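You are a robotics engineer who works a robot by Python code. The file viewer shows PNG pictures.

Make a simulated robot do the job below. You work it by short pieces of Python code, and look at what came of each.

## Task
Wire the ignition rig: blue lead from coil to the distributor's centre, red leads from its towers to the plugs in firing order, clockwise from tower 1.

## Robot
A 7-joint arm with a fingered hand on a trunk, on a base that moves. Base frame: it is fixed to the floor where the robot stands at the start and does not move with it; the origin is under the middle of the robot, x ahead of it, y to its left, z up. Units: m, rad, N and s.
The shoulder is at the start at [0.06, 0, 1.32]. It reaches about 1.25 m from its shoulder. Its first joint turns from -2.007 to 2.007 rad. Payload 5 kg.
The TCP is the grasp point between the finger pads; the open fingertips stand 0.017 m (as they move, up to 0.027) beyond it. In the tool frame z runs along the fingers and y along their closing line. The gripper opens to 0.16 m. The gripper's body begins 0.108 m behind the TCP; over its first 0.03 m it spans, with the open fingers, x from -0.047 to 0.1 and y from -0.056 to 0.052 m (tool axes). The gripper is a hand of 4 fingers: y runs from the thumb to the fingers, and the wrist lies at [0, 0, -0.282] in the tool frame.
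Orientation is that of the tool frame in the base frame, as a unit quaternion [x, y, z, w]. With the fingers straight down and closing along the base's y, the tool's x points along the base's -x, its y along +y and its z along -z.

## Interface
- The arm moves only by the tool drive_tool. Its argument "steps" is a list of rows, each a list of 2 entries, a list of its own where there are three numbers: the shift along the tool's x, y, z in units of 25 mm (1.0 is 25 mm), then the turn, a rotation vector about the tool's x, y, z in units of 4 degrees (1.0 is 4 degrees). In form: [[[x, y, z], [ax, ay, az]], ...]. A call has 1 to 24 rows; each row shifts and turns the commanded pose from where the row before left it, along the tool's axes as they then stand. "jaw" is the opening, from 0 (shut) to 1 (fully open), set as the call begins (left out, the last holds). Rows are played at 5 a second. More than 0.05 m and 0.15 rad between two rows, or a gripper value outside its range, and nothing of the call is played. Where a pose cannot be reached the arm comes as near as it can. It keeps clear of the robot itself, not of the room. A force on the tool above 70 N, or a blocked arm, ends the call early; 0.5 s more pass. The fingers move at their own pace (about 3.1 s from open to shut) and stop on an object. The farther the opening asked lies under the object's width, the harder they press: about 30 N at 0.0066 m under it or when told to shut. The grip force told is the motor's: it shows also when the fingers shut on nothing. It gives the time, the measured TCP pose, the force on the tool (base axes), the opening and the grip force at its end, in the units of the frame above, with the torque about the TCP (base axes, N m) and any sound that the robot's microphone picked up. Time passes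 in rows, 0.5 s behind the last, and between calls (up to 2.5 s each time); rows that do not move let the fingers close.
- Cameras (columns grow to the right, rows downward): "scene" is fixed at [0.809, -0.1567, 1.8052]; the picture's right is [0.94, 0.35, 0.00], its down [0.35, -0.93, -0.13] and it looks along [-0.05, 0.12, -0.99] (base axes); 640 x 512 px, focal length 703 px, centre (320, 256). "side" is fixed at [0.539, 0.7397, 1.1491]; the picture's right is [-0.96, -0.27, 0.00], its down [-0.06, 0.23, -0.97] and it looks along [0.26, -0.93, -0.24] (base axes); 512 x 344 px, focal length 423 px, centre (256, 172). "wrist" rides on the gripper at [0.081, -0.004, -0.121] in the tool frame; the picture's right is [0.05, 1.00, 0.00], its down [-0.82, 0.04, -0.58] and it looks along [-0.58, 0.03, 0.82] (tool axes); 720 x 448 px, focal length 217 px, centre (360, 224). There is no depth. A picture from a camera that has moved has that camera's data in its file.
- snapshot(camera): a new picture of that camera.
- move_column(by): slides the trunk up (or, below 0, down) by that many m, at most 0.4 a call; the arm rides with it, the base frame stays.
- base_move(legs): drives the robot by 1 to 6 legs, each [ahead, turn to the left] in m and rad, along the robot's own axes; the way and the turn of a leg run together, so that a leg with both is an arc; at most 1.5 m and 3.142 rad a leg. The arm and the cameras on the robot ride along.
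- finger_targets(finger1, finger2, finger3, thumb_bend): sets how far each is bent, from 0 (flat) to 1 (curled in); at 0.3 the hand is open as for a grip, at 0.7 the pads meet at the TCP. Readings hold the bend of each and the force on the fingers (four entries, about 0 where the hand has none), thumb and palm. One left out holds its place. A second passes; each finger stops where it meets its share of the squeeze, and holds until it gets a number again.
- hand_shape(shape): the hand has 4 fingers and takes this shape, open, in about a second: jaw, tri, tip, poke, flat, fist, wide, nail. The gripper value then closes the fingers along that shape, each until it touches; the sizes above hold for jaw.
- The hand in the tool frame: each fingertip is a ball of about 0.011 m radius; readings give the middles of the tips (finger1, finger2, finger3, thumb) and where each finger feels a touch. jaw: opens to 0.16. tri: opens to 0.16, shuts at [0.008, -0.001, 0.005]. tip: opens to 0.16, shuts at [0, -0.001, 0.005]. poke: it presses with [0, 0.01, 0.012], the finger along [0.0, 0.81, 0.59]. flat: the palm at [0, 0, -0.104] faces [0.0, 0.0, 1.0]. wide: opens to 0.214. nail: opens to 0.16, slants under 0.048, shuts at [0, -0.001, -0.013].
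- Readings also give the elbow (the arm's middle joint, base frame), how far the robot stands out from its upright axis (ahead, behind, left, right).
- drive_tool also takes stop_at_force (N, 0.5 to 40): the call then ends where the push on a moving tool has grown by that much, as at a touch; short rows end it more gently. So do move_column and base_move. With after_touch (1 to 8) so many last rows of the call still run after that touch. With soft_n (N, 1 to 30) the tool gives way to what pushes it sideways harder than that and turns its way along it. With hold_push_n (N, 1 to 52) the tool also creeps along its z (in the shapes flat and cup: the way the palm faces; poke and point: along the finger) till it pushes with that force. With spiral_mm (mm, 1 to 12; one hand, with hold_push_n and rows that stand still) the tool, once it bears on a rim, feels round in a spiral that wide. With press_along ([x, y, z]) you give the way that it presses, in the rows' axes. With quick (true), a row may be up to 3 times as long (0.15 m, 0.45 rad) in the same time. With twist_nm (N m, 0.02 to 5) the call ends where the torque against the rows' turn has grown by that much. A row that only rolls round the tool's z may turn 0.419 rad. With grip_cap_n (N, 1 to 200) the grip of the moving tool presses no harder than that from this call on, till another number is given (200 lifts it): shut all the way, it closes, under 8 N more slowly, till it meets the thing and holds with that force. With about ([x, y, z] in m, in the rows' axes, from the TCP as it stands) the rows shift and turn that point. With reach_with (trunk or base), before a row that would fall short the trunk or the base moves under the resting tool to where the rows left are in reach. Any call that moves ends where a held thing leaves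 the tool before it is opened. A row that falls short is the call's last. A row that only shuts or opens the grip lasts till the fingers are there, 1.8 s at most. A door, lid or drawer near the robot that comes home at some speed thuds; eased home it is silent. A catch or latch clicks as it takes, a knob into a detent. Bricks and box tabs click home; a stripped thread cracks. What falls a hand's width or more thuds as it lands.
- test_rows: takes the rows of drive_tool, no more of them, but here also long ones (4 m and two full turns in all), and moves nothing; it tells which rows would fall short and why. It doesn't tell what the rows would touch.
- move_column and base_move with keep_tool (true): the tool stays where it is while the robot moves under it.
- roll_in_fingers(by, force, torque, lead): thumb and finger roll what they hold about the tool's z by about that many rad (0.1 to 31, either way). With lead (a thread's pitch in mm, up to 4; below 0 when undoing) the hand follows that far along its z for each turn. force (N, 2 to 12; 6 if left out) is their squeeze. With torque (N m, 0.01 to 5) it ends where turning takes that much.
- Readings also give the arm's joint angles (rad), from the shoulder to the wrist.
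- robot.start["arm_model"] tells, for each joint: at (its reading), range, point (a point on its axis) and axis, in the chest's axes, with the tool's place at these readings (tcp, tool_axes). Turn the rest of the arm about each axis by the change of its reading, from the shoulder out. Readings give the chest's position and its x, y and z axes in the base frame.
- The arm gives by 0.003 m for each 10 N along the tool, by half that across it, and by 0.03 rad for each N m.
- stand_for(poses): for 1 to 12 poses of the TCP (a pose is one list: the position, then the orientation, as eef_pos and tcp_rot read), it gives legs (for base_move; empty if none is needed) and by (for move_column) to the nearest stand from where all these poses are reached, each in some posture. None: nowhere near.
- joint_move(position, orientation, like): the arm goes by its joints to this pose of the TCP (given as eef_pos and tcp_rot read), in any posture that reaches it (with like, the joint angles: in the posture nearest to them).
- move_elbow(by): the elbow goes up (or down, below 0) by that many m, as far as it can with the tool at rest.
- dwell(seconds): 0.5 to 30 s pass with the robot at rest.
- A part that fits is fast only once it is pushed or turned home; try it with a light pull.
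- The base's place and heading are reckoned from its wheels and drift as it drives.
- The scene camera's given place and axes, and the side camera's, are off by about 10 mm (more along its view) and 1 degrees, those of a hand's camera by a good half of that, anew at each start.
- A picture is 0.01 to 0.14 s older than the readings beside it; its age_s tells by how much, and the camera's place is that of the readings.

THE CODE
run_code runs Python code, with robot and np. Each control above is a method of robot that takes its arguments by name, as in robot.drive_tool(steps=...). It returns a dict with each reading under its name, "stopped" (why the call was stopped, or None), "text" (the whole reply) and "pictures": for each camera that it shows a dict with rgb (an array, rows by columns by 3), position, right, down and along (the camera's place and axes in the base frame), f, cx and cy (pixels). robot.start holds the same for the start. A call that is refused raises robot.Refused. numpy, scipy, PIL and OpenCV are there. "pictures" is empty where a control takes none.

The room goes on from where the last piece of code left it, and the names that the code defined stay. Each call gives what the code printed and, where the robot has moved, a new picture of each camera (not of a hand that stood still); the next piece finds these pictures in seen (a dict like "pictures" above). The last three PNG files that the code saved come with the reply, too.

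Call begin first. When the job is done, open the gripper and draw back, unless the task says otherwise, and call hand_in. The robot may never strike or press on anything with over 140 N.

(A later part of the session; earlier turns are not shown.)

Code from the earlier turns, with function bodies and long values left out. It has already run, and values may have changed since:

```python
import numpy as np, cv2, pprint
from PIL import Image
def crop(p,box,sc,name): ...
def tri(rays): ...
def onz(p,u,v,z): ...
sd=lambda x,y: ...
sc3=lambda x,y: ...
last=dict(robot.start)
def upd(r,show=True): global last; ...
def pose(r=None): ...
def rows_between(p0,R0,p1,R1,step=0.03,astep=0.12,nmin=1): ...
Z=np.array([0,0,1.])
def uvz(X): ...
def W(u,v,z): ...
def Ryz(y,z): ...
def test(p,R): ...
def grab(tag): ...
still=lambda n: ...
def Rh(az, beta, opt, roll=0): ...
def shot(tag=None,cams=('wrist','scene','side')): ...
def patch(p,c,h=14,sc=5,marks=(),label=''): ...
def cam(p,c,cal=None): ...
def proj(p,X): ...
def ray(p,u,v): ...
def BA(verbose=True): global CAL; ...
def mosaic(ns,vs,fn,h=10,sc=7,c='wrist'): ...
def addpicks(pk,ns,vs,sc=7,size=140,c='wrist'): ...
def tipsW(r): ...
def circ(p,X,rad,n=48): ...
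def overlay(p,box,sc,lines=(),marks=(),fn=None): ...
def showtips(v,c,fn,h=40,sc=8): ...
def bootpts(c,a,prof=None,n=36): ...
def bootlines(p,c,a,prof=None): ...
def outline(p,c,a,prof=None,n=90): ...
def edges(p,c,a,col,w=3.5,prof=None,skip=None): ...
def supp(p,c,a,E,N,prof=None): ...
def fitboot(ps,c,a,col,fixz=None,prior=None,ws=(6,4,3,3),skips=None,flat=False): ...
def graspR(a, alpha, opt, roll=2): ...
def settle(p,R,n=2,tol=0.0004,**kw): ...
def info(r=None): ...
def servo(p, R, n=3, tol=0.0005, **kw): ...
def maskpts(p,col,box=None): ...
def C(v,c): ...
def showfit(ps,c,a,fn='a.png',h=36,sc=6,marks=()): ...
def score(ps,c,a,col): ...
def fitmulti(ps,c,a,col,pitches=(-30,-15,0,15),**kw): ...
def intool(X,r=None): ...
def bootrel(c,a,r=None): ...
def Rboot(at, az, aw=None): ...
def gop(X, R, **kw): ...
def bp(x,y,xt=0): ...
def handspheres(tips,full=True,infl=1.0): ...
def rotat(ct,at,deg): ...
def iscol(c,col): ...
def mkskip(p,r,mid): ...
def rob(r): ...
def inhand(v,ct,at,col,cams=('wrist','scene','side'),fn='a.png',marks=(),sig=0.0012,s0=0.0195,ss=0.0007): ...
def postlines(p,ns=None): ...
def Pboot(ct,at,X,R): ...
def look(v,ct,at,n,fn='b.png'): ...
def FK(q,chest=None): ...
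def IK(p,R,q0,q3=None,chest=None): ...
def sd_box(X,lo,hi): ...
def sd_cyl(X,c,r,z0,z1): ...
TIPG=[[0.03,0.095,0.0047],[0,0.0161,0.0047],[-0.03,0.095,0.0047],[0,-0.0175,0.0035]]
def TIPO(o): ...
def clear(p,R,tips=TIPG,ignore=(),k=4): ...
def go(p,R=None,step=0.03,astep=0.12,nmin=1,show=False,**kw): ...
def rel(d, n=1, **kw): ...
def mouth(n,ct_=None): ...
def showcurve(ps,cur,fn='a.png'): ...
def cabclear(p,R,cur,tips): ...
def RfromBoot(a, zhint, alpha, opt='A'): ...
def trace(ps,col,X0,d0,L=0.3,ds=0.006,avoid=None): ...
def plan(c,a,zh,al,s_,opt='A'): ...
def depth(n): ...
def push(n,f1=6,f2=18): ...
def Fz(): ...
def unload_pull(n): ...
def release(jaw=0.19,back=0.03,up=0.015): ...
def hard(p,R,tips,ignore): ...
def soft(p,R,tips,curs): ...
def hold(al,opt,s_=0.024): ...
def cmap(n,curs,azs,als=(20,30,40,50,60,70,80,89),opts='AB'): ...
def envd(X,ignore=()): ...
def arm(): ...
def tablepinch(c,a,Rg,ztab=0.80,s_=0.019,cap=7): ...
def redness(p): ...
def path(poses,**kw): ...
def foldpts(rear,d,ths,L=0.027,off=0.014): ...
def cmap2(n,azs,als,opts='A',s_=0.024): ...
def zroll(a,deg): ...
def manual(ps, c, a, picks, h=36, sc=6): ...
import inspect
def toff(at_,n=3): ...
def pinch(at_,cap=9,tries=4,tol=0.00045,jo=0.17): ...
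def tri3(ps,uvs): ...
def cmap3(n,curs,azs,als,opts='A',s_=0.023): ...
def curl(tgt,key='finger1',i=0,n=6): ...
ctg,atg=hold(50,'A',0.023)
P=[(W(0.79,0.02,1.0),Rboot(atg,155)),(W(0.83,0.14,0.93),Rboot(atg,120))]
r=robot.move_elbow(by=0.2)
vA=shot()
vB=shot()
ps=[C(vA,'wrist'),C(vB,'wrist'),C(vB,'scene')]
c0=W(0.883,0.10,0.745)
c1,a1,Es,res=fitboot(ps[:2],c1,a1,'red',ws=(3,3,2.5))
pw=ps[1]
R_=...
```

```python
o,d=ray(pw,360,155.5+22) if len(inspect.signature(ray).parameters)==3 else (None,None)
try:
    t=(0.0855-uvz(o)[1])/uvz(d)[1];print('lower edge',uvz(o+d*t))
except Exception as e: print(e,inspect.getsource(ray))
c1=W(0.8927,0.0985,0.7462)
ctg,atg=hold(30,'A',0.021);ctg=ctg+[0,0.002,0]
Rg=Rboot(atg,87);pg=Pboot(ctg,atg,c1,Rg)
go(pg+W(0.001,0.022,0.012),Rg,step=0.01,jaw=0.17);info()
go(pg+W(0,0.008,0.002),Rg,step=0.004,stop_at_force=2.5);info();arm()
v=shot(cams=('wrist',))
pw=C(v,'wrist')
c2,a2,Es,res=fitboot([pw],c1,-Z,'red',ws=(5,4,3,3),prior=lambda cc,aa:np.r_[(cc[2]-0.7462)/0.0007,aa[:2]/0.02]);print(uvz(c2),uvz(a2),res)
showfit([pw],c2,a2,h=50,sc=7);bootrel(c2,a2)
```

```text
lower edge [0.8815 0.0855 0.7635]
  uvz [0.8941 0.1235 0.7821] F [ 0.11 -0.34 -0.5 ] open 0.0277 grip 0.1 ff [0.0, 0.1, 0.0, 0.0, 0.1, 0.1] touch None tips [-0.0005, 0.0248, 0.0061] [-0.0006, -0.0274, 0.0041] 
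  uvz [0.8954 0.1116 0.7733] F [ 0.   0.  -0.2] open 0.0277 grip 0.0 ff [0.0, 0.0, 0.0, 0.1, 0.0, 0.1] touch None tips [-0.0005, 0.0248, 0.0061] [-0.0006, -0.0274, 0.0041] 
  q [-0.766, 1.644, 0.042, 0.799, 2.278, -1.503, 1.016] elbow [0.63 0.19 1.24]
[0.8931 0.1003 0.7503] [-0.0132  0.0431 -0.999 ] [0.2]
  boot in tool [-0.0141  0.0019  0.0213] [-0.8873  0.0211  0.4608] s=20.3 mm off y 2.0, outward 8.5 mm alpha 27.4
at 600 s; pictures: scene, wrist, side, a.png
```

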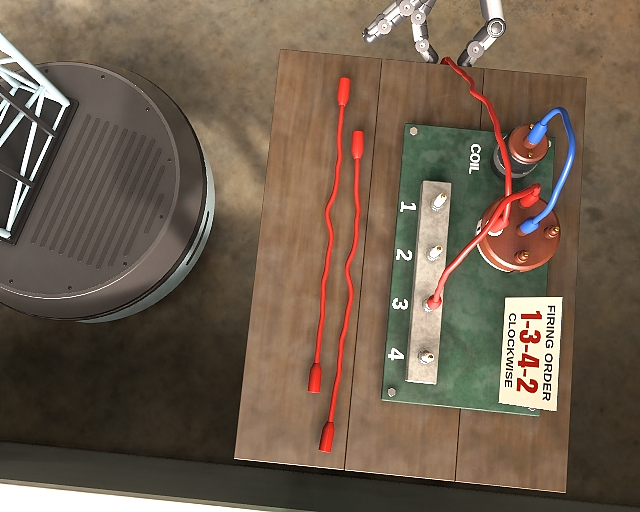

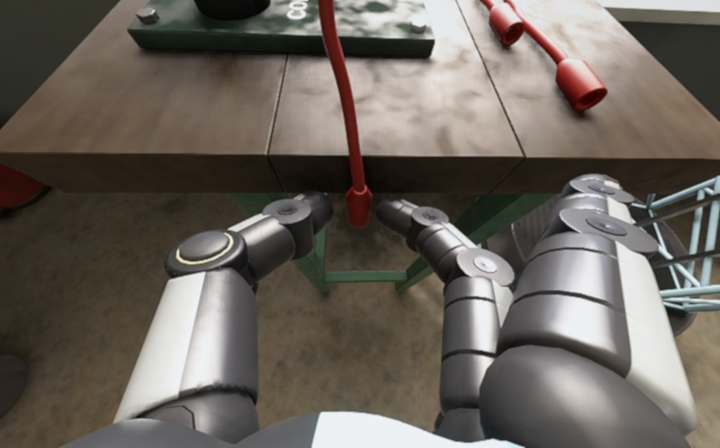

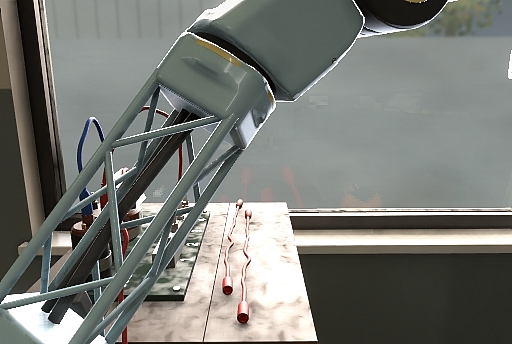

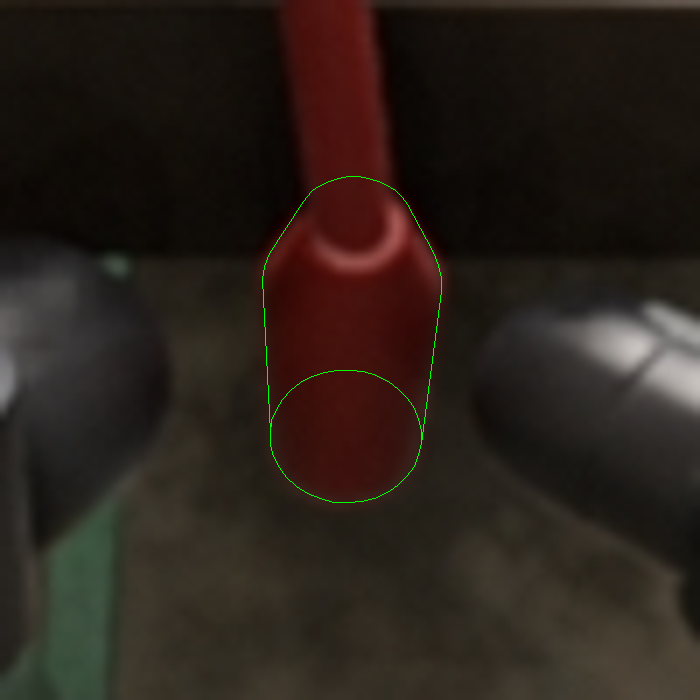

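```python
def pinch2(at_,cap=9,tries=4,tol=0.00045,tgt=0.78):
    upd(robot.drive_tool(steps=still(1),grip_cap_n=cap),False)
    for i in range(tries):
        for j in range(3):
            upd(robot.finger_targets(finger2=tgt,thumb_bend=tgt),False);print('  ',last['bend'],last['finger forces'])
            if last['finger forces'][1]>cap*0.5:break
        o=toff(at_)
        if o is None:return False
        if abs(o[0])<tol:return True
        if i==tries-1:return False
        upd(robot.finger_targets(finger2=0.635,thumb_bend=0.635),False)
        p0,R0=pose();rel(R0@o[1]*np.clip(o[0]*1.8,-0.005,0.005),2,tail=still(1),stop_at_force=3);info()
rel(W(0,-0.009,-0.002),6,stop_at_force=2.5);info()
ok=pinch2(atg);print(ok);info()
v=shot(cams=('wrist',))
p0,R0=pose(v['r'])
showfit([C(v,'wrist')],p0+R0@ctg,R0@atg,h=50,sc=7)
```

```text
uvz [0.8955 0.1085 0.7718] F [0.15 0.17 0.4 ] open 0.0275 grip 0.1 ff [0.0, 0.0, 0.0, 0.0, 0.2, 0.1] touch None tips [-0.0005, 0.0248, 0.0061] [-0.0006, -0.0274, 0.0041] stopped in row 3: the force on the tool changed by as much as was asked; the commanded pose now lies on the row's line, as far along as the tool got
   [0.02, 0.67, 0.02, 0.67] [0.1, 4.4, 0.0, 0.0, 4.2, 0.0]
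   [0.02, 0.66, 0.02, 0.68] [0.0, 4.7, 0.1, 0.0, 4.4, 0.0]
  touch mid [1.8 4.  6.6] outward 2.60 / 4.05  along -0.60 / 0.18 mm N 5.0 open 0.1258 t 604.6
  uvz [0.8961 0.1081 0.7717] F [-0.39  0.11  0.8 ] open 0.1393 grip 0.3 ff [0.1, 0.1, 0.1, 0.1, 0.7, 0.1] touch [None, None, None, [0.0079, -0.0303, 0.0186]] tips [-0.0007, 0.0248, 0.0057] [0.0003, -0.027, 0.0042] stopped in row 3: the force on the tool changed by as much as was asked; the commanded pose now lies on the row's line, as far along as the tool got
   [0.02, 0.68, 0.02, 0.65] [0.0, 2.6, 0.0, 0.1, 2.4, 0.0]
   [0.02, 0.68, 0.02, 0.66] [0.0, 4.6, 0.0, 0.0, 4.5, 0.0]
  touch mid [1.9 0.6 5.9] outward 2.07 / 3.76  along -1.02 / 0.25 mm N 4.6 open 0.1287 t 610.6
  uvz [0.8958 0.1083 0.7719] F [ 0.09  0.7  -1.  ] open 0.1392 grip 1.2 ff [0.1, 0.0, 0.0, 0.0, 1.0, 0.0] touch [None, None, None, [0.0083, -0.0313, 0.0186]] tips [-0.0011, 0.0244, 0.0074] [-0.0005, -0.0271, 0.0039] stopped in row 2: the force on the tool changed by as much as was asked; the commanded pose now lies on the row's line, as far along as the tool got
   [0.02, 0.7, 0.02, 0.65] [0.0, 2.0, 0.0, 0.0, 2.7, 0.1]
   [0.02, 0.69, 0.02, 0.66] [0.0, 5.1, 0.1, 0.1, 4.8, 0.1]
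  touch mid [ 2.2 -2.   6.2] outward 2.45 / 3.41  along -1.07 / -0.63 mm N 5.2 open 0.1317 t 616.3
  uvz [0.896  0.1081 0.7704] F [ 0.64  2.73 -0.3 ] open 0.1396 grip 1.2 ff [0.1, 0.0, 0.0, 0.0, 2.6, 0.0] touch [None, None, None, [0.0079, -0.0308, 0.0191]] tips [0.0001, 0.0248, 0.0057] [-0.0005, -0.0268, 0.0042] stopped in row 2: the force on the tool changed by as much as was asked; the commanded pose now lies on the row's line, as far along as the tool got
   [0.02, 0.69, 0.02, 0.66] [0.1, 3.5, 0.0, 0.1, 3.1, 0.1]
   [0.02, 0.68, 0.02, 0.67] [0.0, 5.9, 0.0, 0.1, 5.4, 0.0]
  touch mid [1.4 1.3 5.7] outward 1.67 / 3.27  along -0.63 / -0.29 mm N 5.9 open 0.129 t 622.3
False
  uvz [0.895  0.1073 0.7713] F [-0.17  0.4  -0.33] open 0.129 grip 5.7 ff [0.0, 5.9, 0.1, 0.1, 5.4, 0.1] touch [None, [0.0009, 0.0088, 0.0058], None, [0.0019, -0.0071, 0.0063]] tips [-0.0003, 0.0169, 0.0035] [-0.0007, -0.017, 0.0026]
at 623 s; pictures: scene, wrist, side, a.png
```

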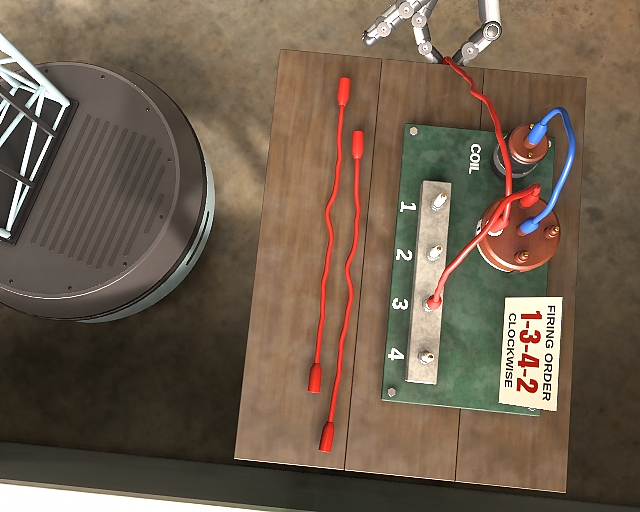

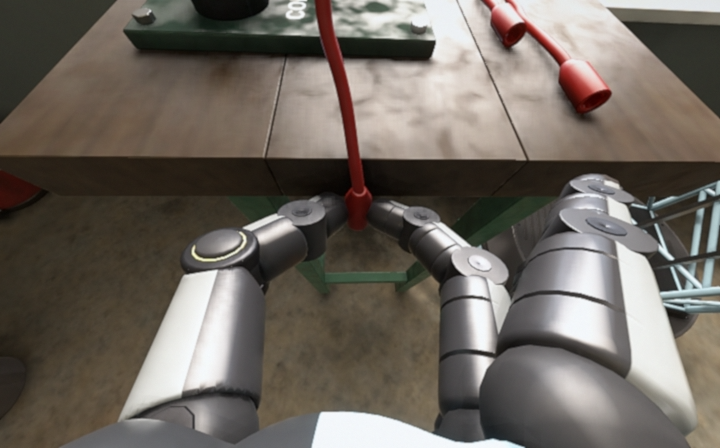

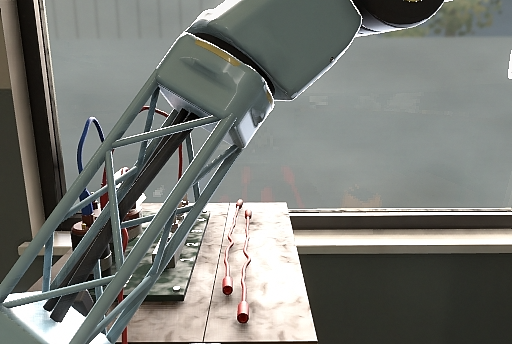

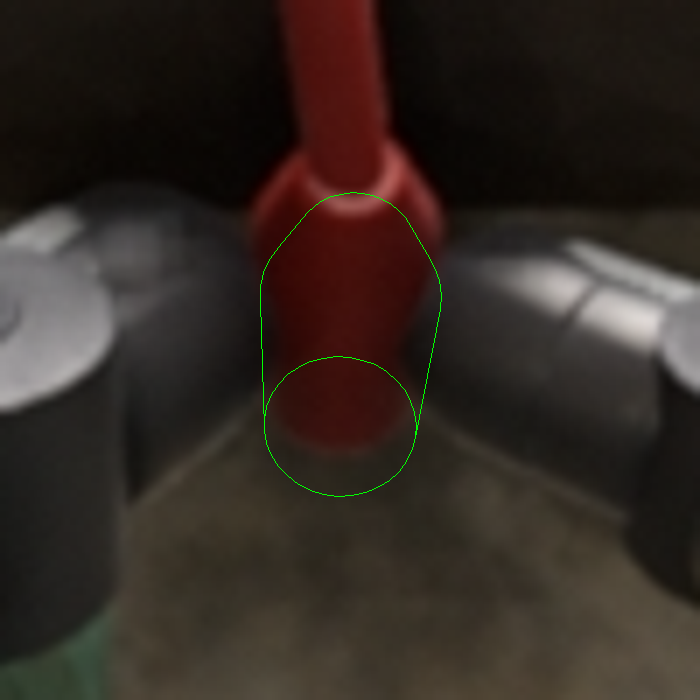

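```python
rel(W(0.012,0.036,0.0),12,stop_at_force=2.5);info()
v=shot(cams=('wrist','scene'))
Image.fromarray(v['scene']['rgb']).crop((380,0,600,260)).resize((660,780),Image.BICUBIC).save('b.png')
```

```text
uvz [0.9076 0.1413 0.7713] F [-0.5  -0.69 -0.1 ] open 0.1291 grip 5.0 ff [0.0, 5.8, 0.0, 0.1, 5.2, 0.0] touch [None, [0.0012, 0.0094, 0.0049], None, [0.0018, -0.0075, 0.0063]] tips [-0.0003, 0.0169, 0.0035] [-0.0007, -0.017, 0.0026]
at 626 s; pictures: scene, wrist, side, b.png
```

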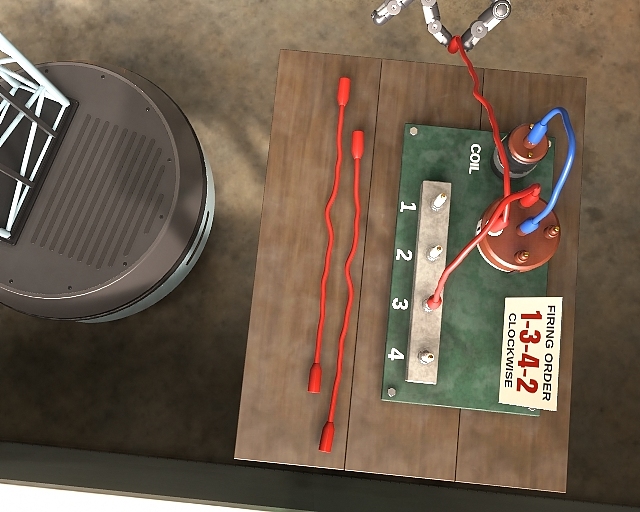

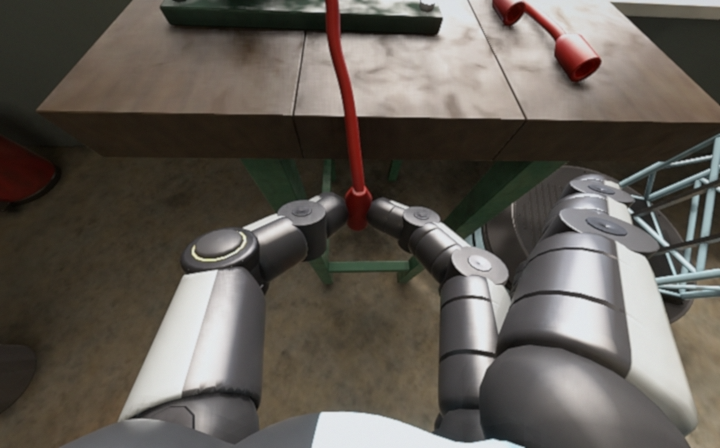

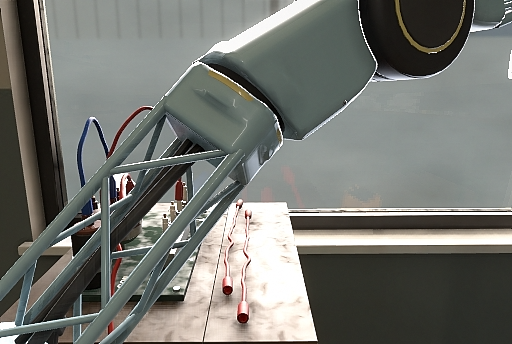

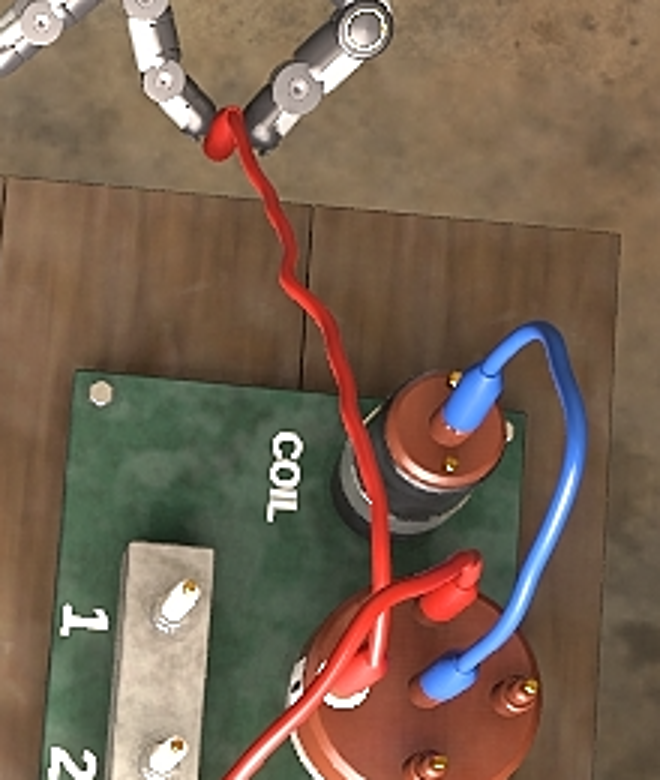

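```python
rel(W(0.002,0.016,-0.002),8,stop_at_force=2.0);info()
upd(robot.drive_tool(steps=still(6),jaw=0.19),False);info()
upd(robot.dwell(seconds=1.0),False)
vA=shot(cams=('wrist','scene'))
p0,R0=pose()
ps=[C(vA,'wrist'),C(vA,'scene')]
c0=W(0.905,0.115,0.745)
showfit(ps,c0,-Z,h=40,sc=7)
```

```text
uvz [0.908  0.1547 0.7698] F [ 0.33 -0.3  -0.7 ] open 0.123 grip 0.0 ff [0.0, 0.0, 0.0, 0.0, 0.0, 0.0] touch None tips [0.0, 0.0096, 0.0007] [0.001, -0.0109, 0.0] stopped in row 8: the held thing left the tool; the commanded pose is now the measured one
  uvz [0.9081 0.1549 0.7701] F [ 0.04 -0.11  0.01] open 0.0309 grip 0.1 ff [0.1, 0.0, 0.1, 0.0, 0.1, 0.0] touch None tips [-0.0004, 0.0256, 0.006] [-0.0001, -0.0283, 0.003]
at 633 s; pictures: scene, wrist, side, a.png
```

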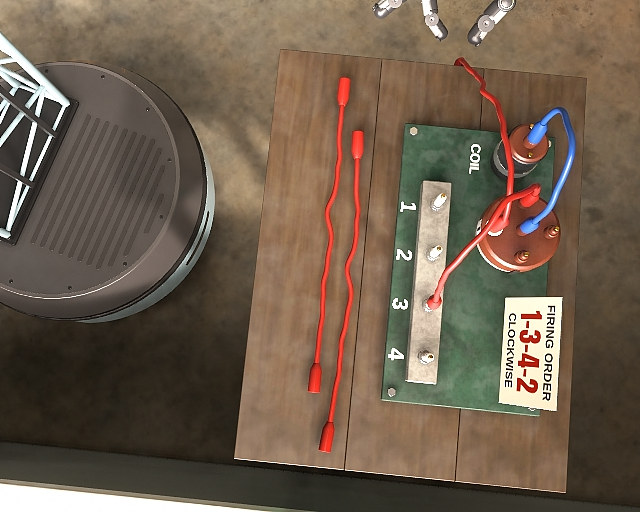

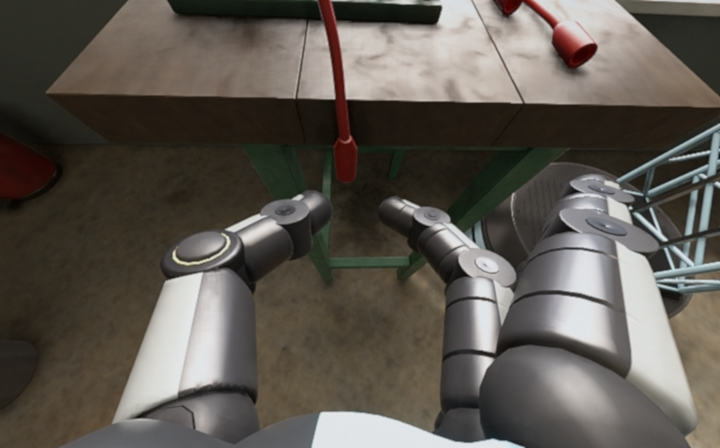

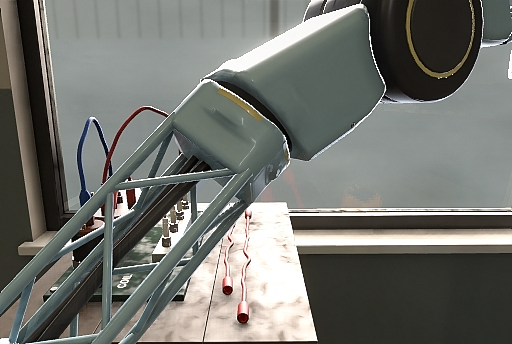

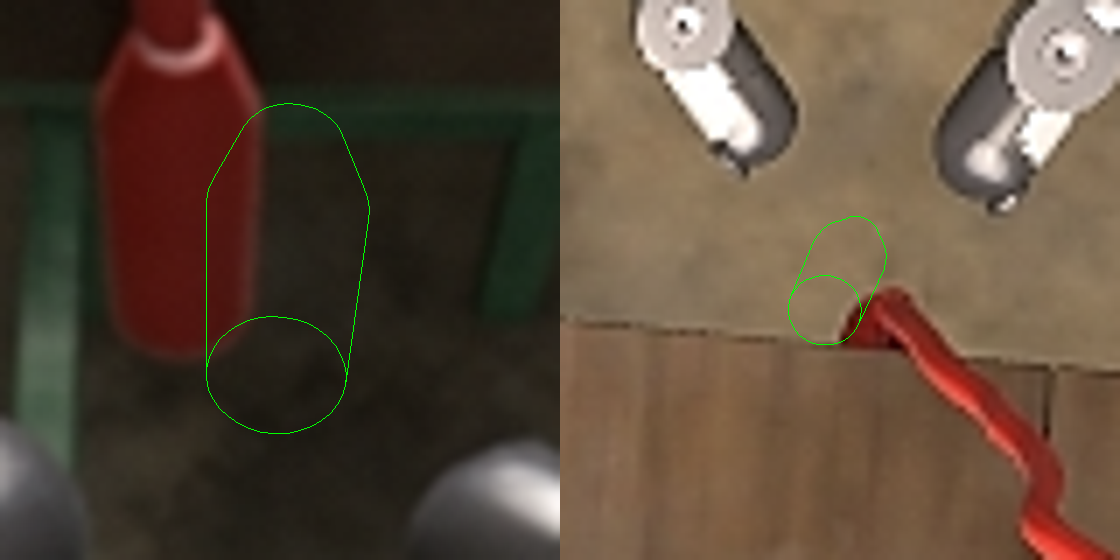

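```python
c1,a1=manual(ps,c0,-Z,[((184,305),(176,38)),(None,(888,308))],h=40,sc=7)
c1,a1,Es,res=fitboot(ps[:1],c1,a1,'red',ws=(3,3,2.5),prior=lambda cc,aa:np.r_[(cc-c1)/0.001,aa[:2]/0.02]);print(uvz(c1),uvz(a1),res)
ctg,atg=hold(52,'A',0.021);ctg=ctg+[0,0.002,0]
Rg=Rboot(atg,85);pg=Pboot(ctg,atg,c1,Rg)
print(clear(pg,Rg,TIPO(0.028)))
go(pg+W(0,0.016,0.002),Rg,step=0.008,astep=0.07,jaw=0.17);info();arm()
vB=shot(cams=('wrist',))
ps=[C(vA,'wrist'),C(vB,'wrist')]
c2,a2,Es,res=fitboot(ps,c1,-Z,'red',ws=(5,4,3,3),prior=lambda cc,aa:np.r_[aa[:2]/0.02]);print(uvz(c2),uvz(a2),res)
showfit(ps,c2,a2,h=40,sc=7);bootrel(c2,a2)
```

```text
manual [0.916  0.1043 0.7437] [ 0.0073  0.1037 -0.9946] res [ 0.  -0.   0.7  0.1  1.6  0.3]
[0.9161 0.1079 0.7497] [ 0.0102  0.036  -0.9993] [0.1]
table 9 board 116 coilbody 132 studs 148
  uvz [0.9175 0.128  0.7763] F [-0.86 -0.49 -0.5 ] open 0.0265 grip 0.2 ff [0.0, 0.0, 0.0, 0.0, 0.1, 0.0] touch None tips [-0.001, 0.0242, 0.0063] [-0.0004, -0.0263, 0.0041] 
  q [-0.616, 1.459, 0.192, 1.03, 2.304, -1.194, 1.03] elbow [0.66 0.13 1.33]
[0.9164 0.1058 0.7453] [ 0.0343  0.2059 -0.978 ] [0.32, 0.64]
  boot in tool [-0.0014 -0.0008  0.0388] [-0.7647 -0.015   0.6442] s=23.2 mm off y 0.0, outward 25.3 mm alpha 40.1
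at 636 s; pictures: scene, wrist, side, a.png
```

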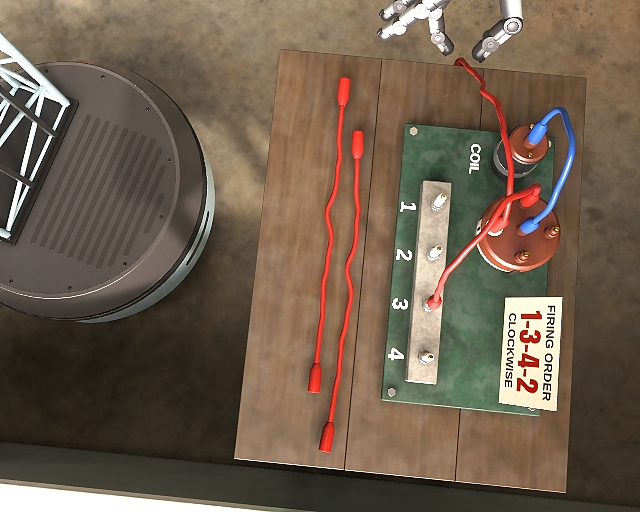

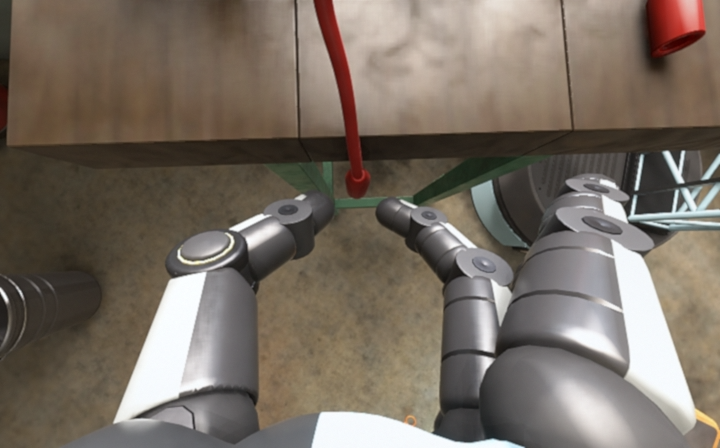

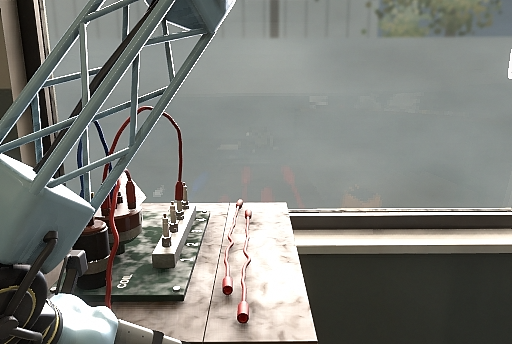

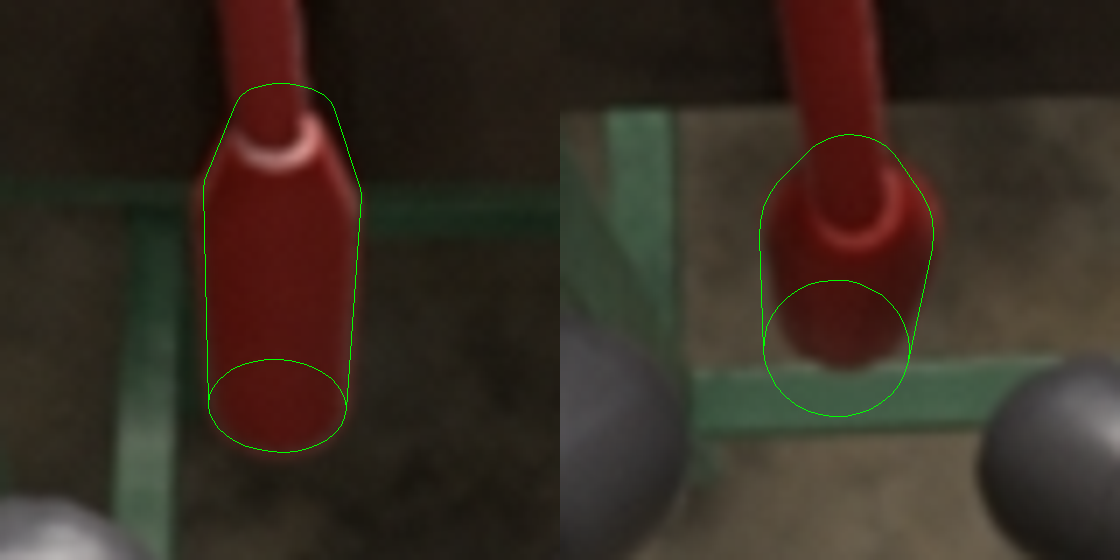

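```python
c3,a3=manual(ps,c2,a2,[((278,408),(275,135)),((843,305),(852,203))],h=40,sc=7)
showfit(ps,c3,a3,h=40,sc=7,fn='b.png')
mid=c3-a3*0.019;c4=mid-Z*0.019;print(uvz(c4))
pg=Pboot(ctg,atg,c4,Rg);print(clear(pg,Rg,TIPO(0.026)))
go(pg+W(0,0.008,0),Rg,step=0.006);servo(pg+W(0,0.008,0),Rg,n=1,tol=0.001)
go(pg,Rg,step=0.002,stop_at_force=2.5);info()
ok=pinch2(atg,tries=3);print(ok);info()
v=shot(cams=('wrist',))
p0,R0=pose(v['r'])
showfit([C(v,'wrist')],p0+R0@ctg,R0@atg,h=50,sc=7)
```

```text
manual [0.916  0.101  0.7407] [ 0.0114  0.0789 -0.9968] res [ 0.7 -1.7  0.9  1.  -0.6  1.2 -0.9 -0.6]
[0.9157 0.0995 0.7406]
table 0 board 111 coilbody 127 studs 141
  uvz [0.9174 0.1025 0.765 ] F [ 0.34  1.25 -1.4 ] open 0.027 grip 0.0 ff [0.1, 0.1, 0.1, 0.0, 1.1, 0.0] touch [None, None, None, [0.0102, -0.0273, 0.0124]] tips [-0.001, 0.0242, 0.0063] [-0.0004, -0.0263, 0.0041] stopped in row 5: the force on the tool changed by as much as was asked; the commanded pose now lies on the row's line, as far along as the tool got
   [0.02, 0.68, 0.02, 0.65] [0.0, 2.3, 0.0, 0.0, 2.4, 0.1]
   [0.02, 0.67, 0.02, 0.66] [0.0, 5.4, 0.0, 0.0, 5.4, 0.0]
  touch mid [-1.2  1.2  3.1] outward -1.84 / -1.20  along -0.46 / 0.36 mm N 5.4 open 0.1289 t 643.1
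  uvz [0.9176 0.1044 0.7638] F [0.44 0.09 0.8 ] open 0.1356 grip 0.0 ff [0.0, 0.0, 0.0, 0.0, 0.0, 0.0] touch None tips [-0.0001, 0.0239, 0.0062] [0.0002, -0.0257, 0.0041] 
   [0.04, 0.66, 0.02, 0.66] [0.0, 4.3, 0.0, 0.1, 4.3, 0.1]
   [0.04, 0.65, 0.02, 0.68] [0.0, 6.0, 0.0, 0.0, 5.9, 0.1]
  touch mid [-0.4  4.7  3.4] outward -1.04 / -0.88  along -0.71 / -0.26 mm N 5.9 open 0.1241 t 649.1
  uvz [0.9173 0.1071 0.7643] F [-0.48  0.13 -0.2 ] open 0.1342 grip 0.0 ff [0.1, 0.0, 0.1, 0.1, 0.1, 0.1] touch None tips [-0.0001, 0.0249, 0.0064] [0.0003, -0.026, 0.0037] 
   [0.05, 0.65, 0.02, 0.67] [0.1, 4.8, 0.0, 0.0, 4.8, 0.0]
  touch mid [1.3 4.9 4.1] outward 0.75 / 1.57  along -1.18 / -0.04 mm N 4.7 open 0.1232 t 654.0
False
  uvz [0.9173 0.1072 0.7642] F [-0.33 -0.17 -0.23] open 0.1232 grip 4.7 ff [0.1, 4.7, 0.0, 0.0, 5.0, 0.0] touch [None, [0.0019, 0.0132, 0.0043], None, [0.001, -0.0035, 0.0039]] tips [0.0002, 0.0211, 0.005] [-0.0001, -0.0147, 0.0014]
at 655 s; pictures: scene, wrist, side, b.png, a.png
```

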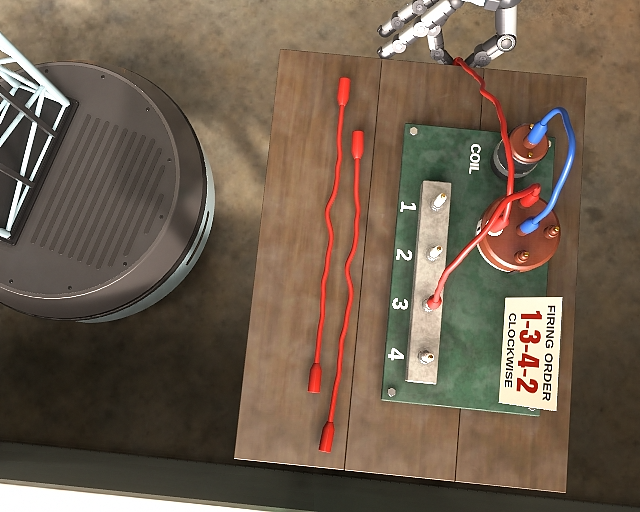

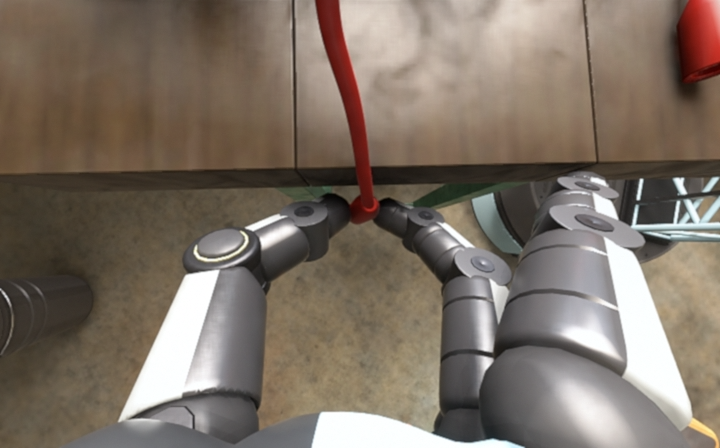

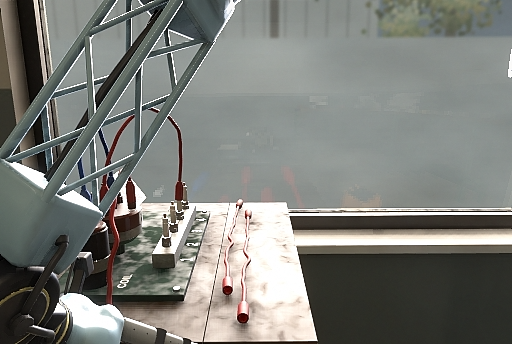

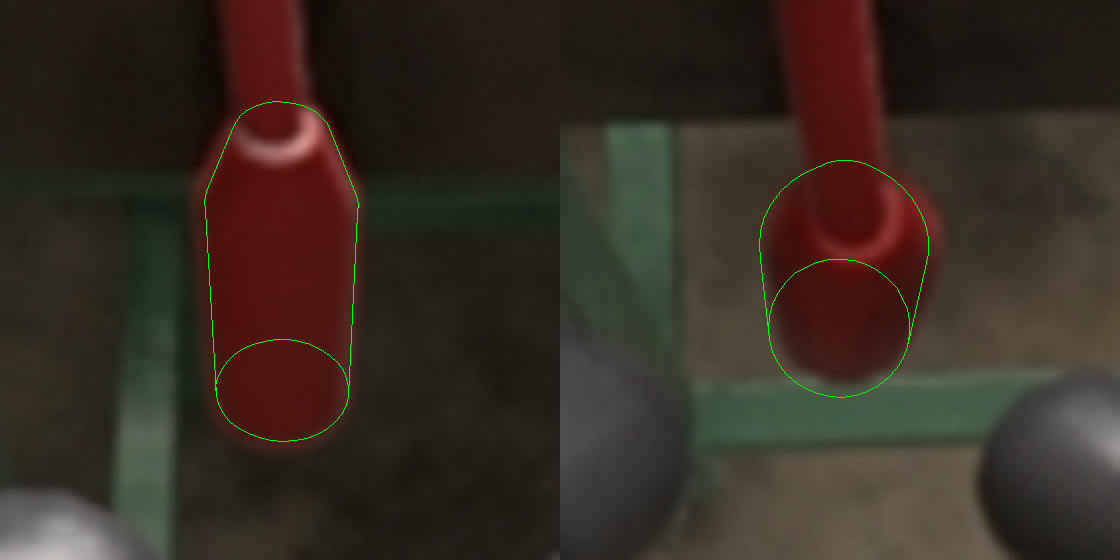

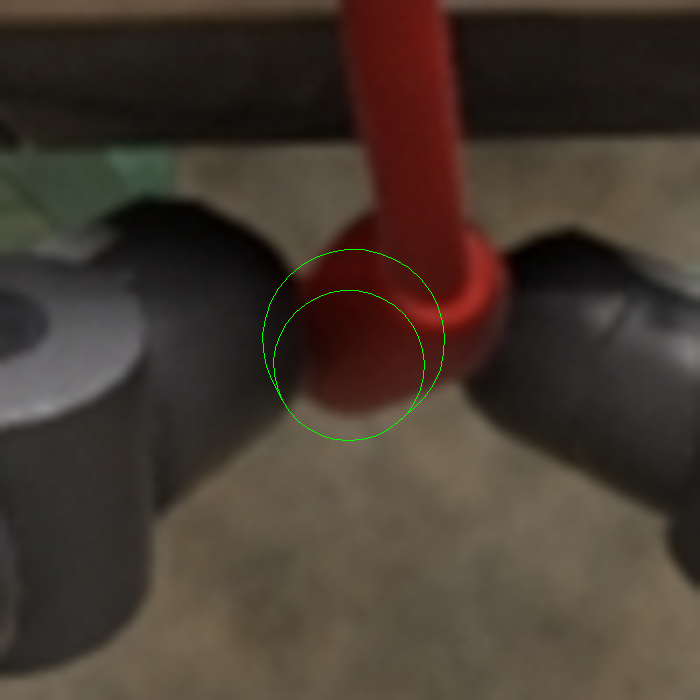

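```python
upd(robot.finger_targets(finger2=0.62,thumb_bend=0.63),False)
p0,R0=pose();nn=np.cross(atg,[0,1,0]);nn*=np.sign(nn[2])/np.linalg.norm(nn)
rel(R0@(np.array([0,0.0035,0])+nn*0.0013),2,tail=still(2));info()
w=shot(cams=('wrist',))
ok=pinch2(atg,tries=2);print(ok);info()
v=shot(cams=('wrist',))
p0,R0=pose(v['r'])
showfit([C(w,'wrist'),C(v,'wrist')],p0+R0@ctg,R0@atg,h=40,sc=7)
```

```text
uvz [0.9146 0.1056 0.7654] F [-0.05  0.01 -0.01] open 0.136 grip 0.1 ff [0.1, 0.0, 0.1, 0.0, 0.1, 0.0] touch None tips [-0.0003, 0.027, 0.006] [0.0008, -0.0257, 0.0047] 
   [0.05, 0.66, 0.02, 0.67] [0.0, 4.3, 0.1, 0.0, 4.6, 0.1]
   [0.05, 0.65, 0.02, 0.68] [0.0, 5.4, 0.0, 0.0, 5.4, 0.0]
  touch mid [1.7 5.7 4.5] outward 1.28 / 2.14  along -1.13 / -0.27 mm N 5.3 open 0.1229 t 661.2
  uvz [0.9132 0.1031 0.764 ] F [ 0.38  0.62 -0.4 ] open 0.1357 grip 0.6 ff [0.4, 0.1, 0.1, 0.0, 0.2, 0.0] touch [[0.0384, 0.1197, -0.0053], None, None, None] tips [0.0001, 0.025, 0.0065] [-0.0004, -0.026, 0.0042] 
   [0.05, 0.66, 0.02, 0.66] [0.4, 4.7, 0.1, 0.1, 4.4, 0.0]
  touch mid [-1.5  2.6  2.4] outward -2.52 / -2.08  along -0.78 / 0.02 mm N 4.3 open 0.1267 t 665.6
False
  uvz [0.9131 0.1031 0.764 ] F [ 0.16  0.14 -0.54] open 0.1267 grip 3.9 ff [0.3, 4.3, 0.0, 0.1, 4.2, 0.0] touch [None, [-0.0009, 0.0112, 0.0032], None, [-0.002, -0.0064, 0.0015]] tips [0.0002, 0.0193, 0.0053] [0.0001, -0.0171, 0.0021]
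at 666 s; pictures: scene, wrist, side, a.png
```

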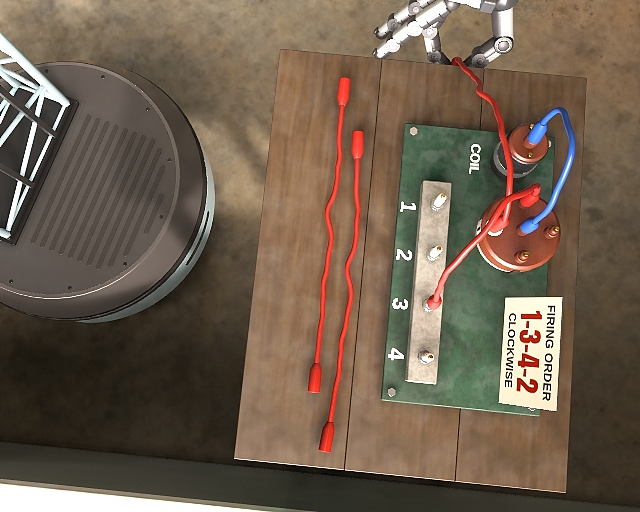

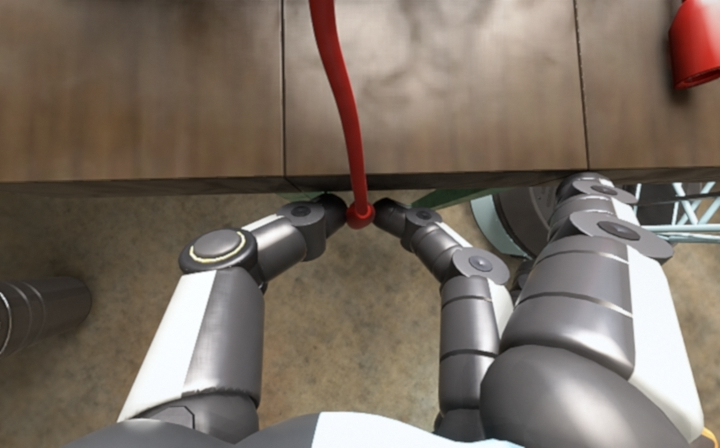

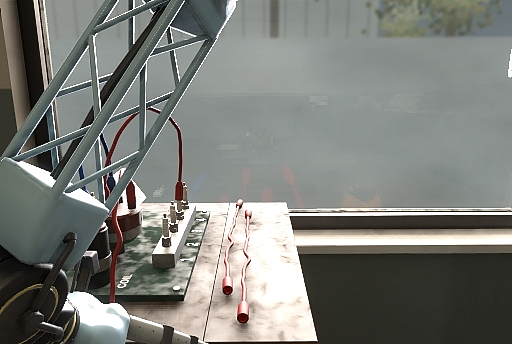

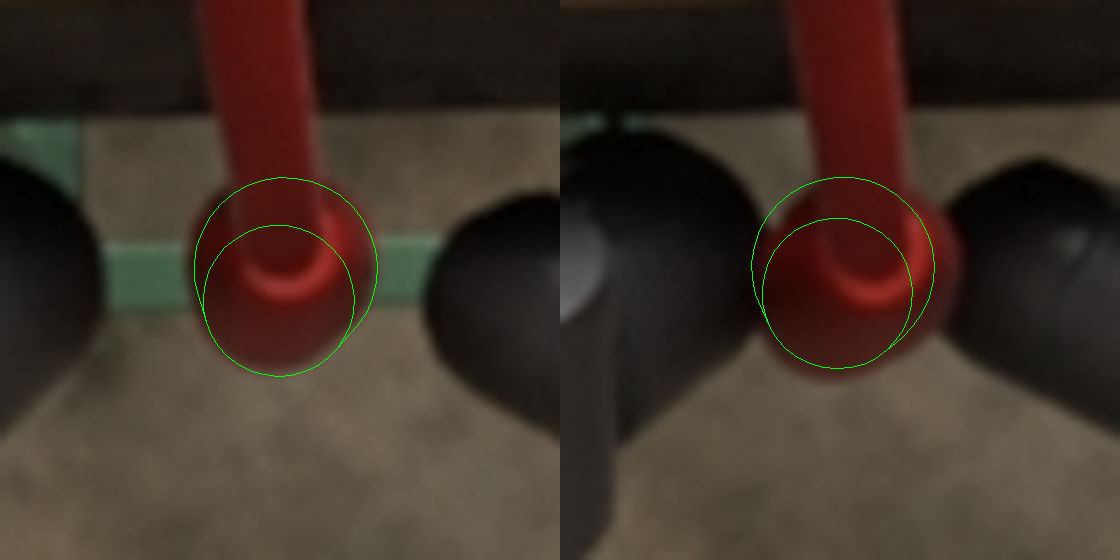

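```python
def pinch3(at_,tries=3,tol=0.0005,gain=0.9):
    for i in range(tries):
        upd(robot.drive_tool(steps=still(4),jaw=0.092,grip_cap_n=9),False);print('  ',last['bend'],last['opening'],last['finger forces'])
        for j in range(3):
            upd(robot.finger_targets(finger2=0.78,thumb_bend=0.78),False);print('  ',last['bend'],last['finger forces'])
            if last['finger forces'][1]>4:break
        o=toff(at_)
        if o is None:return False
        if abs(o[0])<tol:return True
        if i==tries-1:return False
        upd(robot.drive_tool(steps=still(3),jaw=0.16),False)
        p0,R0=pose();rel(R0@o[1]*np.clip(o[0]*gain,-0.004,0.004),2,tail=still(3));info()
upd(robot.drive_tool(steps=still(3),jaw=0.16),False)
rel(W(0.0005,0.0021,0.0005),2,tail=still(3));info()
ok=pinch3(atg);print(ok);info()
v=shot(cams=('wrist',))
p0,R0=pose(v['r'])
showfit([C(v,'wrist')],p0+R0@ctg,R0@atg,h=40,sc=7)
```

```text
uvz [0.914  0.1061 0.767 ] F [ 0.1  -0.3  -0.13] open 0.025 grip 0.1 ff [0.0, 0.6, 0.0, 0.0, 0.5, 0.1] touch [None, [-0.0014, 0.01, 0.0029], None, [-0.001, -0.0072, 0.0016]] tips [0.0001, 0.0205, 0.005] [-0.0008, -0.0188, 0.0019] 
   [0.16, 0.68, 0.22, 0.66] 0.0186 [3.7, 5.1, 0.1, 0.1, 5.0, 0.0]
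   [0.16, 0.66, 0.23, 0.66] [3.6, 4.3, 0.0, 0.0, 4.4, 0.1]
  touch mid [1.7 2.  5.6] outward 1.97 / 2.03  along -0.25 / 0.08 mm N 4.5 open 0.113 t 672.8
  uvz [0.9131 0.1062 0.7655] F [0.44 4.45 0.75] open 0.0234 grip 0.0 ff [4.6, 0.1, 0.0, 0.2, 0.0, 0.0] touch [[0.0363, 0.1077, 0.0027], None, None, None] tips [-0.0002, 0.0226, 0.0075] [-0.0003, -0.0201, 0.0025] 
   [0.13, 0.67, 0.25, 0.66] 0.015 [4.8, 3.3, 0.0, 0.1, 3.4, 0.1]
   [0.12, 0.66, 0.15, 0.67] [3.9, 5.3, 0.0, 0.0, 5.2, 0.1]
  touch mid [-0.6  2.6  4.4] outward -0.60 / -1.12  along 0.15 / 0.05 mm N 5.1 open 0.116 t 680.5
  uvz [0.9151 0.1065 0.7647] F [-0.02  2.88  0.72] open 0.0242 grip 0.0 ff [3.1, 0.1, 0.0, 0.1, 0.1, 0.0] touch [[0.037, 0.1114, 0.0018], None, None, None] tips [-0.0002, 0.0245, 0.0065] [-0.0003, -0.0226, 0.0029] 
   [0.12, 0.67, 0.25, 0.66] 0.0166 [3.4, 6.2, 0.0, 0.0, 6.4, 0.0]
   [0.12, 0.65, 0.27, 0.67] [3.4, 5.0, 0.0, 0.0, 5.1, 0.1]
  touch mid [0.1 3.3 5.3] outward 0.45 / 0.16  along 0.49 / 0.85 mm N 5.0 open 0.1149 t 688.5
True
  uvz [0.9134 0.1051 0.766 ] F [-0.98  3.34  0.39] open 0.1149 grip 6.6 ff [3.5, 5.0, 0.0, 0.0, 5.2, 0.1] touch [[0.0371, 0.1096, 0.0016], [0.0016, 0.012, 0.0062], None, [-0.0013, -0.0048, 0.0045]] tips [0.0003, 0.0203, 0.007] [0.0006, -0.0149, 0.002]
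at 689 s; pictures: scene, wrist, side, a.png
```

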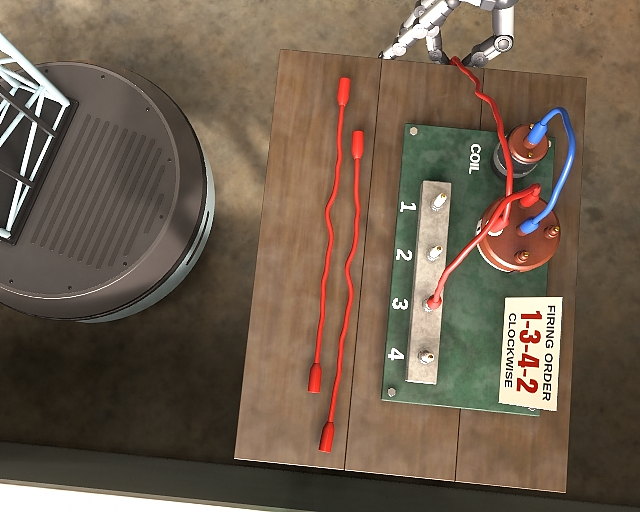

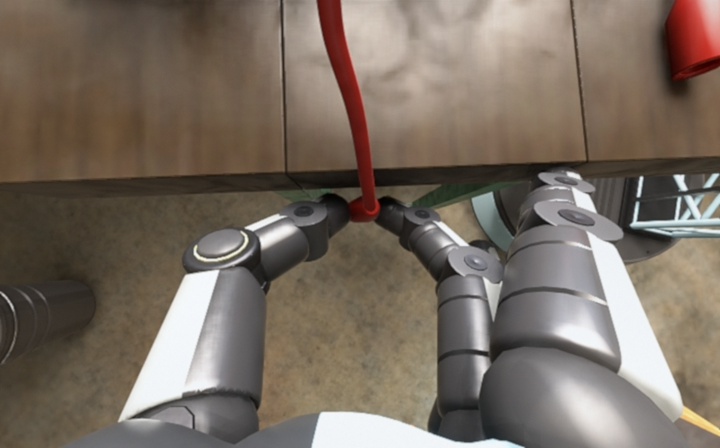

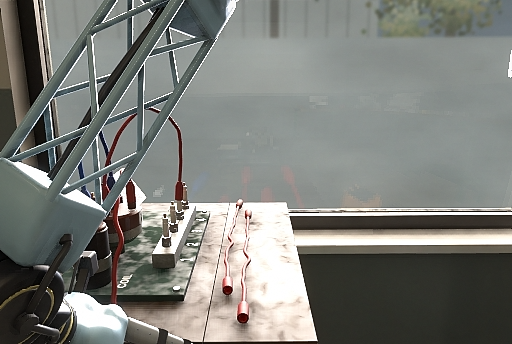

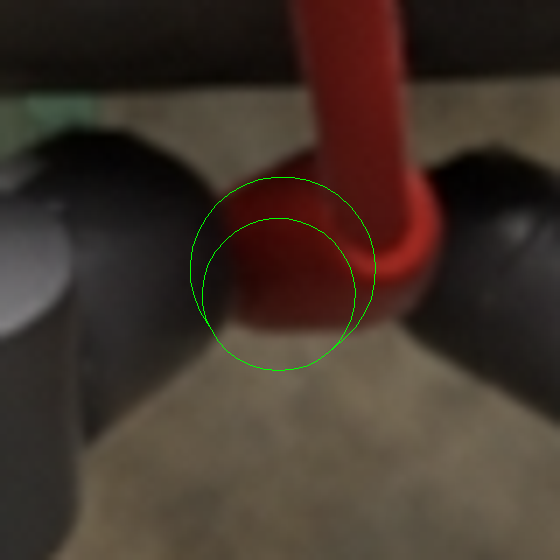

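```python
rel(W(0,0.014,0.004),3);info()
upd(robot.drive_tool(steps=still(3),jaw=0.0,grip_cap_n=16),False);info()
toff(atg,2)
rel(W(-0.01,0.006,0.06),5,stop_at_force=4);info()
ct,at=ctg.copy(),atg.copy()
path([(W(0.87,0.12,0.90),Rboot(at,105)),(W(0.80,0.06,0.95),Rboot(at,140)),(W(0.775,-0.04,0.96),Rboot(at,168))],step=0.02,astep=0.08);info();arm()
toff(at,2)
v=shot()
ct2,at2=inhand(v,ct,at,'red',s0=0.022,ss=0.003,sig=0.003)
```

```text
uvz [0.9149 0.1196 0.7683] F [ 0.46 -0.23 -0.2 ] open 0.112 grip 6.0 ff [0.1, 6.0, 0.0, 0.1, 6.2, 0.0] touch [None, [0.0012, 0.0116, 0.0063], None, [-0.0013, -0.0034, 0.004]] tips [0.0003, 0.0203, 0.007] [-0.0001, -0.0141, 0.0022] 
  uvz [0.915  0.1196 0.7679] F [-0.04 -0.1  -0.04] open 0.0129 grip 16.4 ff [0.0, 13.3, 0.0, 0.1, 13.6, 0.0] touch [None, [0.0011, 0.0095, 0.0063], None, [0.0, -0.0062, 0.0042]] tips [0.0009, 0.018, 0.0051] [-0.0004, -0.0156, 0.0031] 
  touch mid [0.5 2.  4.6] outward 0.34 / 0.45  along -0.30 / 0.25 mm N 13.3 open 0.0129 t 692.3
  uvz [0.9042 0.1253 0.828 ] F [-1.47  0.3  -0.9 ] open 0.0115 grip 16.3 ff [0.1, 13.9, 0.0, 0.0, 13.9, 0.1] touch [None, [0.0003, 0.0107, 0.0061], None, [-0.0011, -0.0055, 0.0044]] tips [0.0004, 0.0194, 0.0077] [-0.0003, -0.0146, 0.0025] 
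  uvz [ 0.7754 -0.0394  0.9633] F [-0.3  -0.33 -0.4 ] open 0.0116 grip 7.1 ff [0.0, 8.4, 0.1, 0.1, 8.5, 0.0] touch [None, [0.0011, 0.011, 0.0063], None, [-0.0004, -0.0044, 0.0038]] tips [0.0004, 0.0194, 0.0077] [0.0006, -0.0141, 0.0019] 
  q [-0.323, 0.763, 0.068, 2.384, 0.375, -0.682, 1.492] elbow [ 0.57 -0.03  1.65]
  touch mid [-0.2  3.3  5.2] outward 0.23 / -0.29  along 0.58 / 0.73 mm N 6.6 open 0.0128 t 701.0
  n [13, 38, 0] [0.19, 0.28, None] world [ 0.7813 -0.0425  0.9363] [ 0.035   0.0853 -0.9957] fixed-cam shift [ 0.0009 -0.0019 -0.0008]
  boot in tool [-0.0116  0.0019  0.0252] [-0.5989 -0.0963  0.795 ] s=23.2 mm off y 4.7, outward 3.2 mm alpha 52.7
at 701 s; pictures: scene, wrist, side, a.png
```

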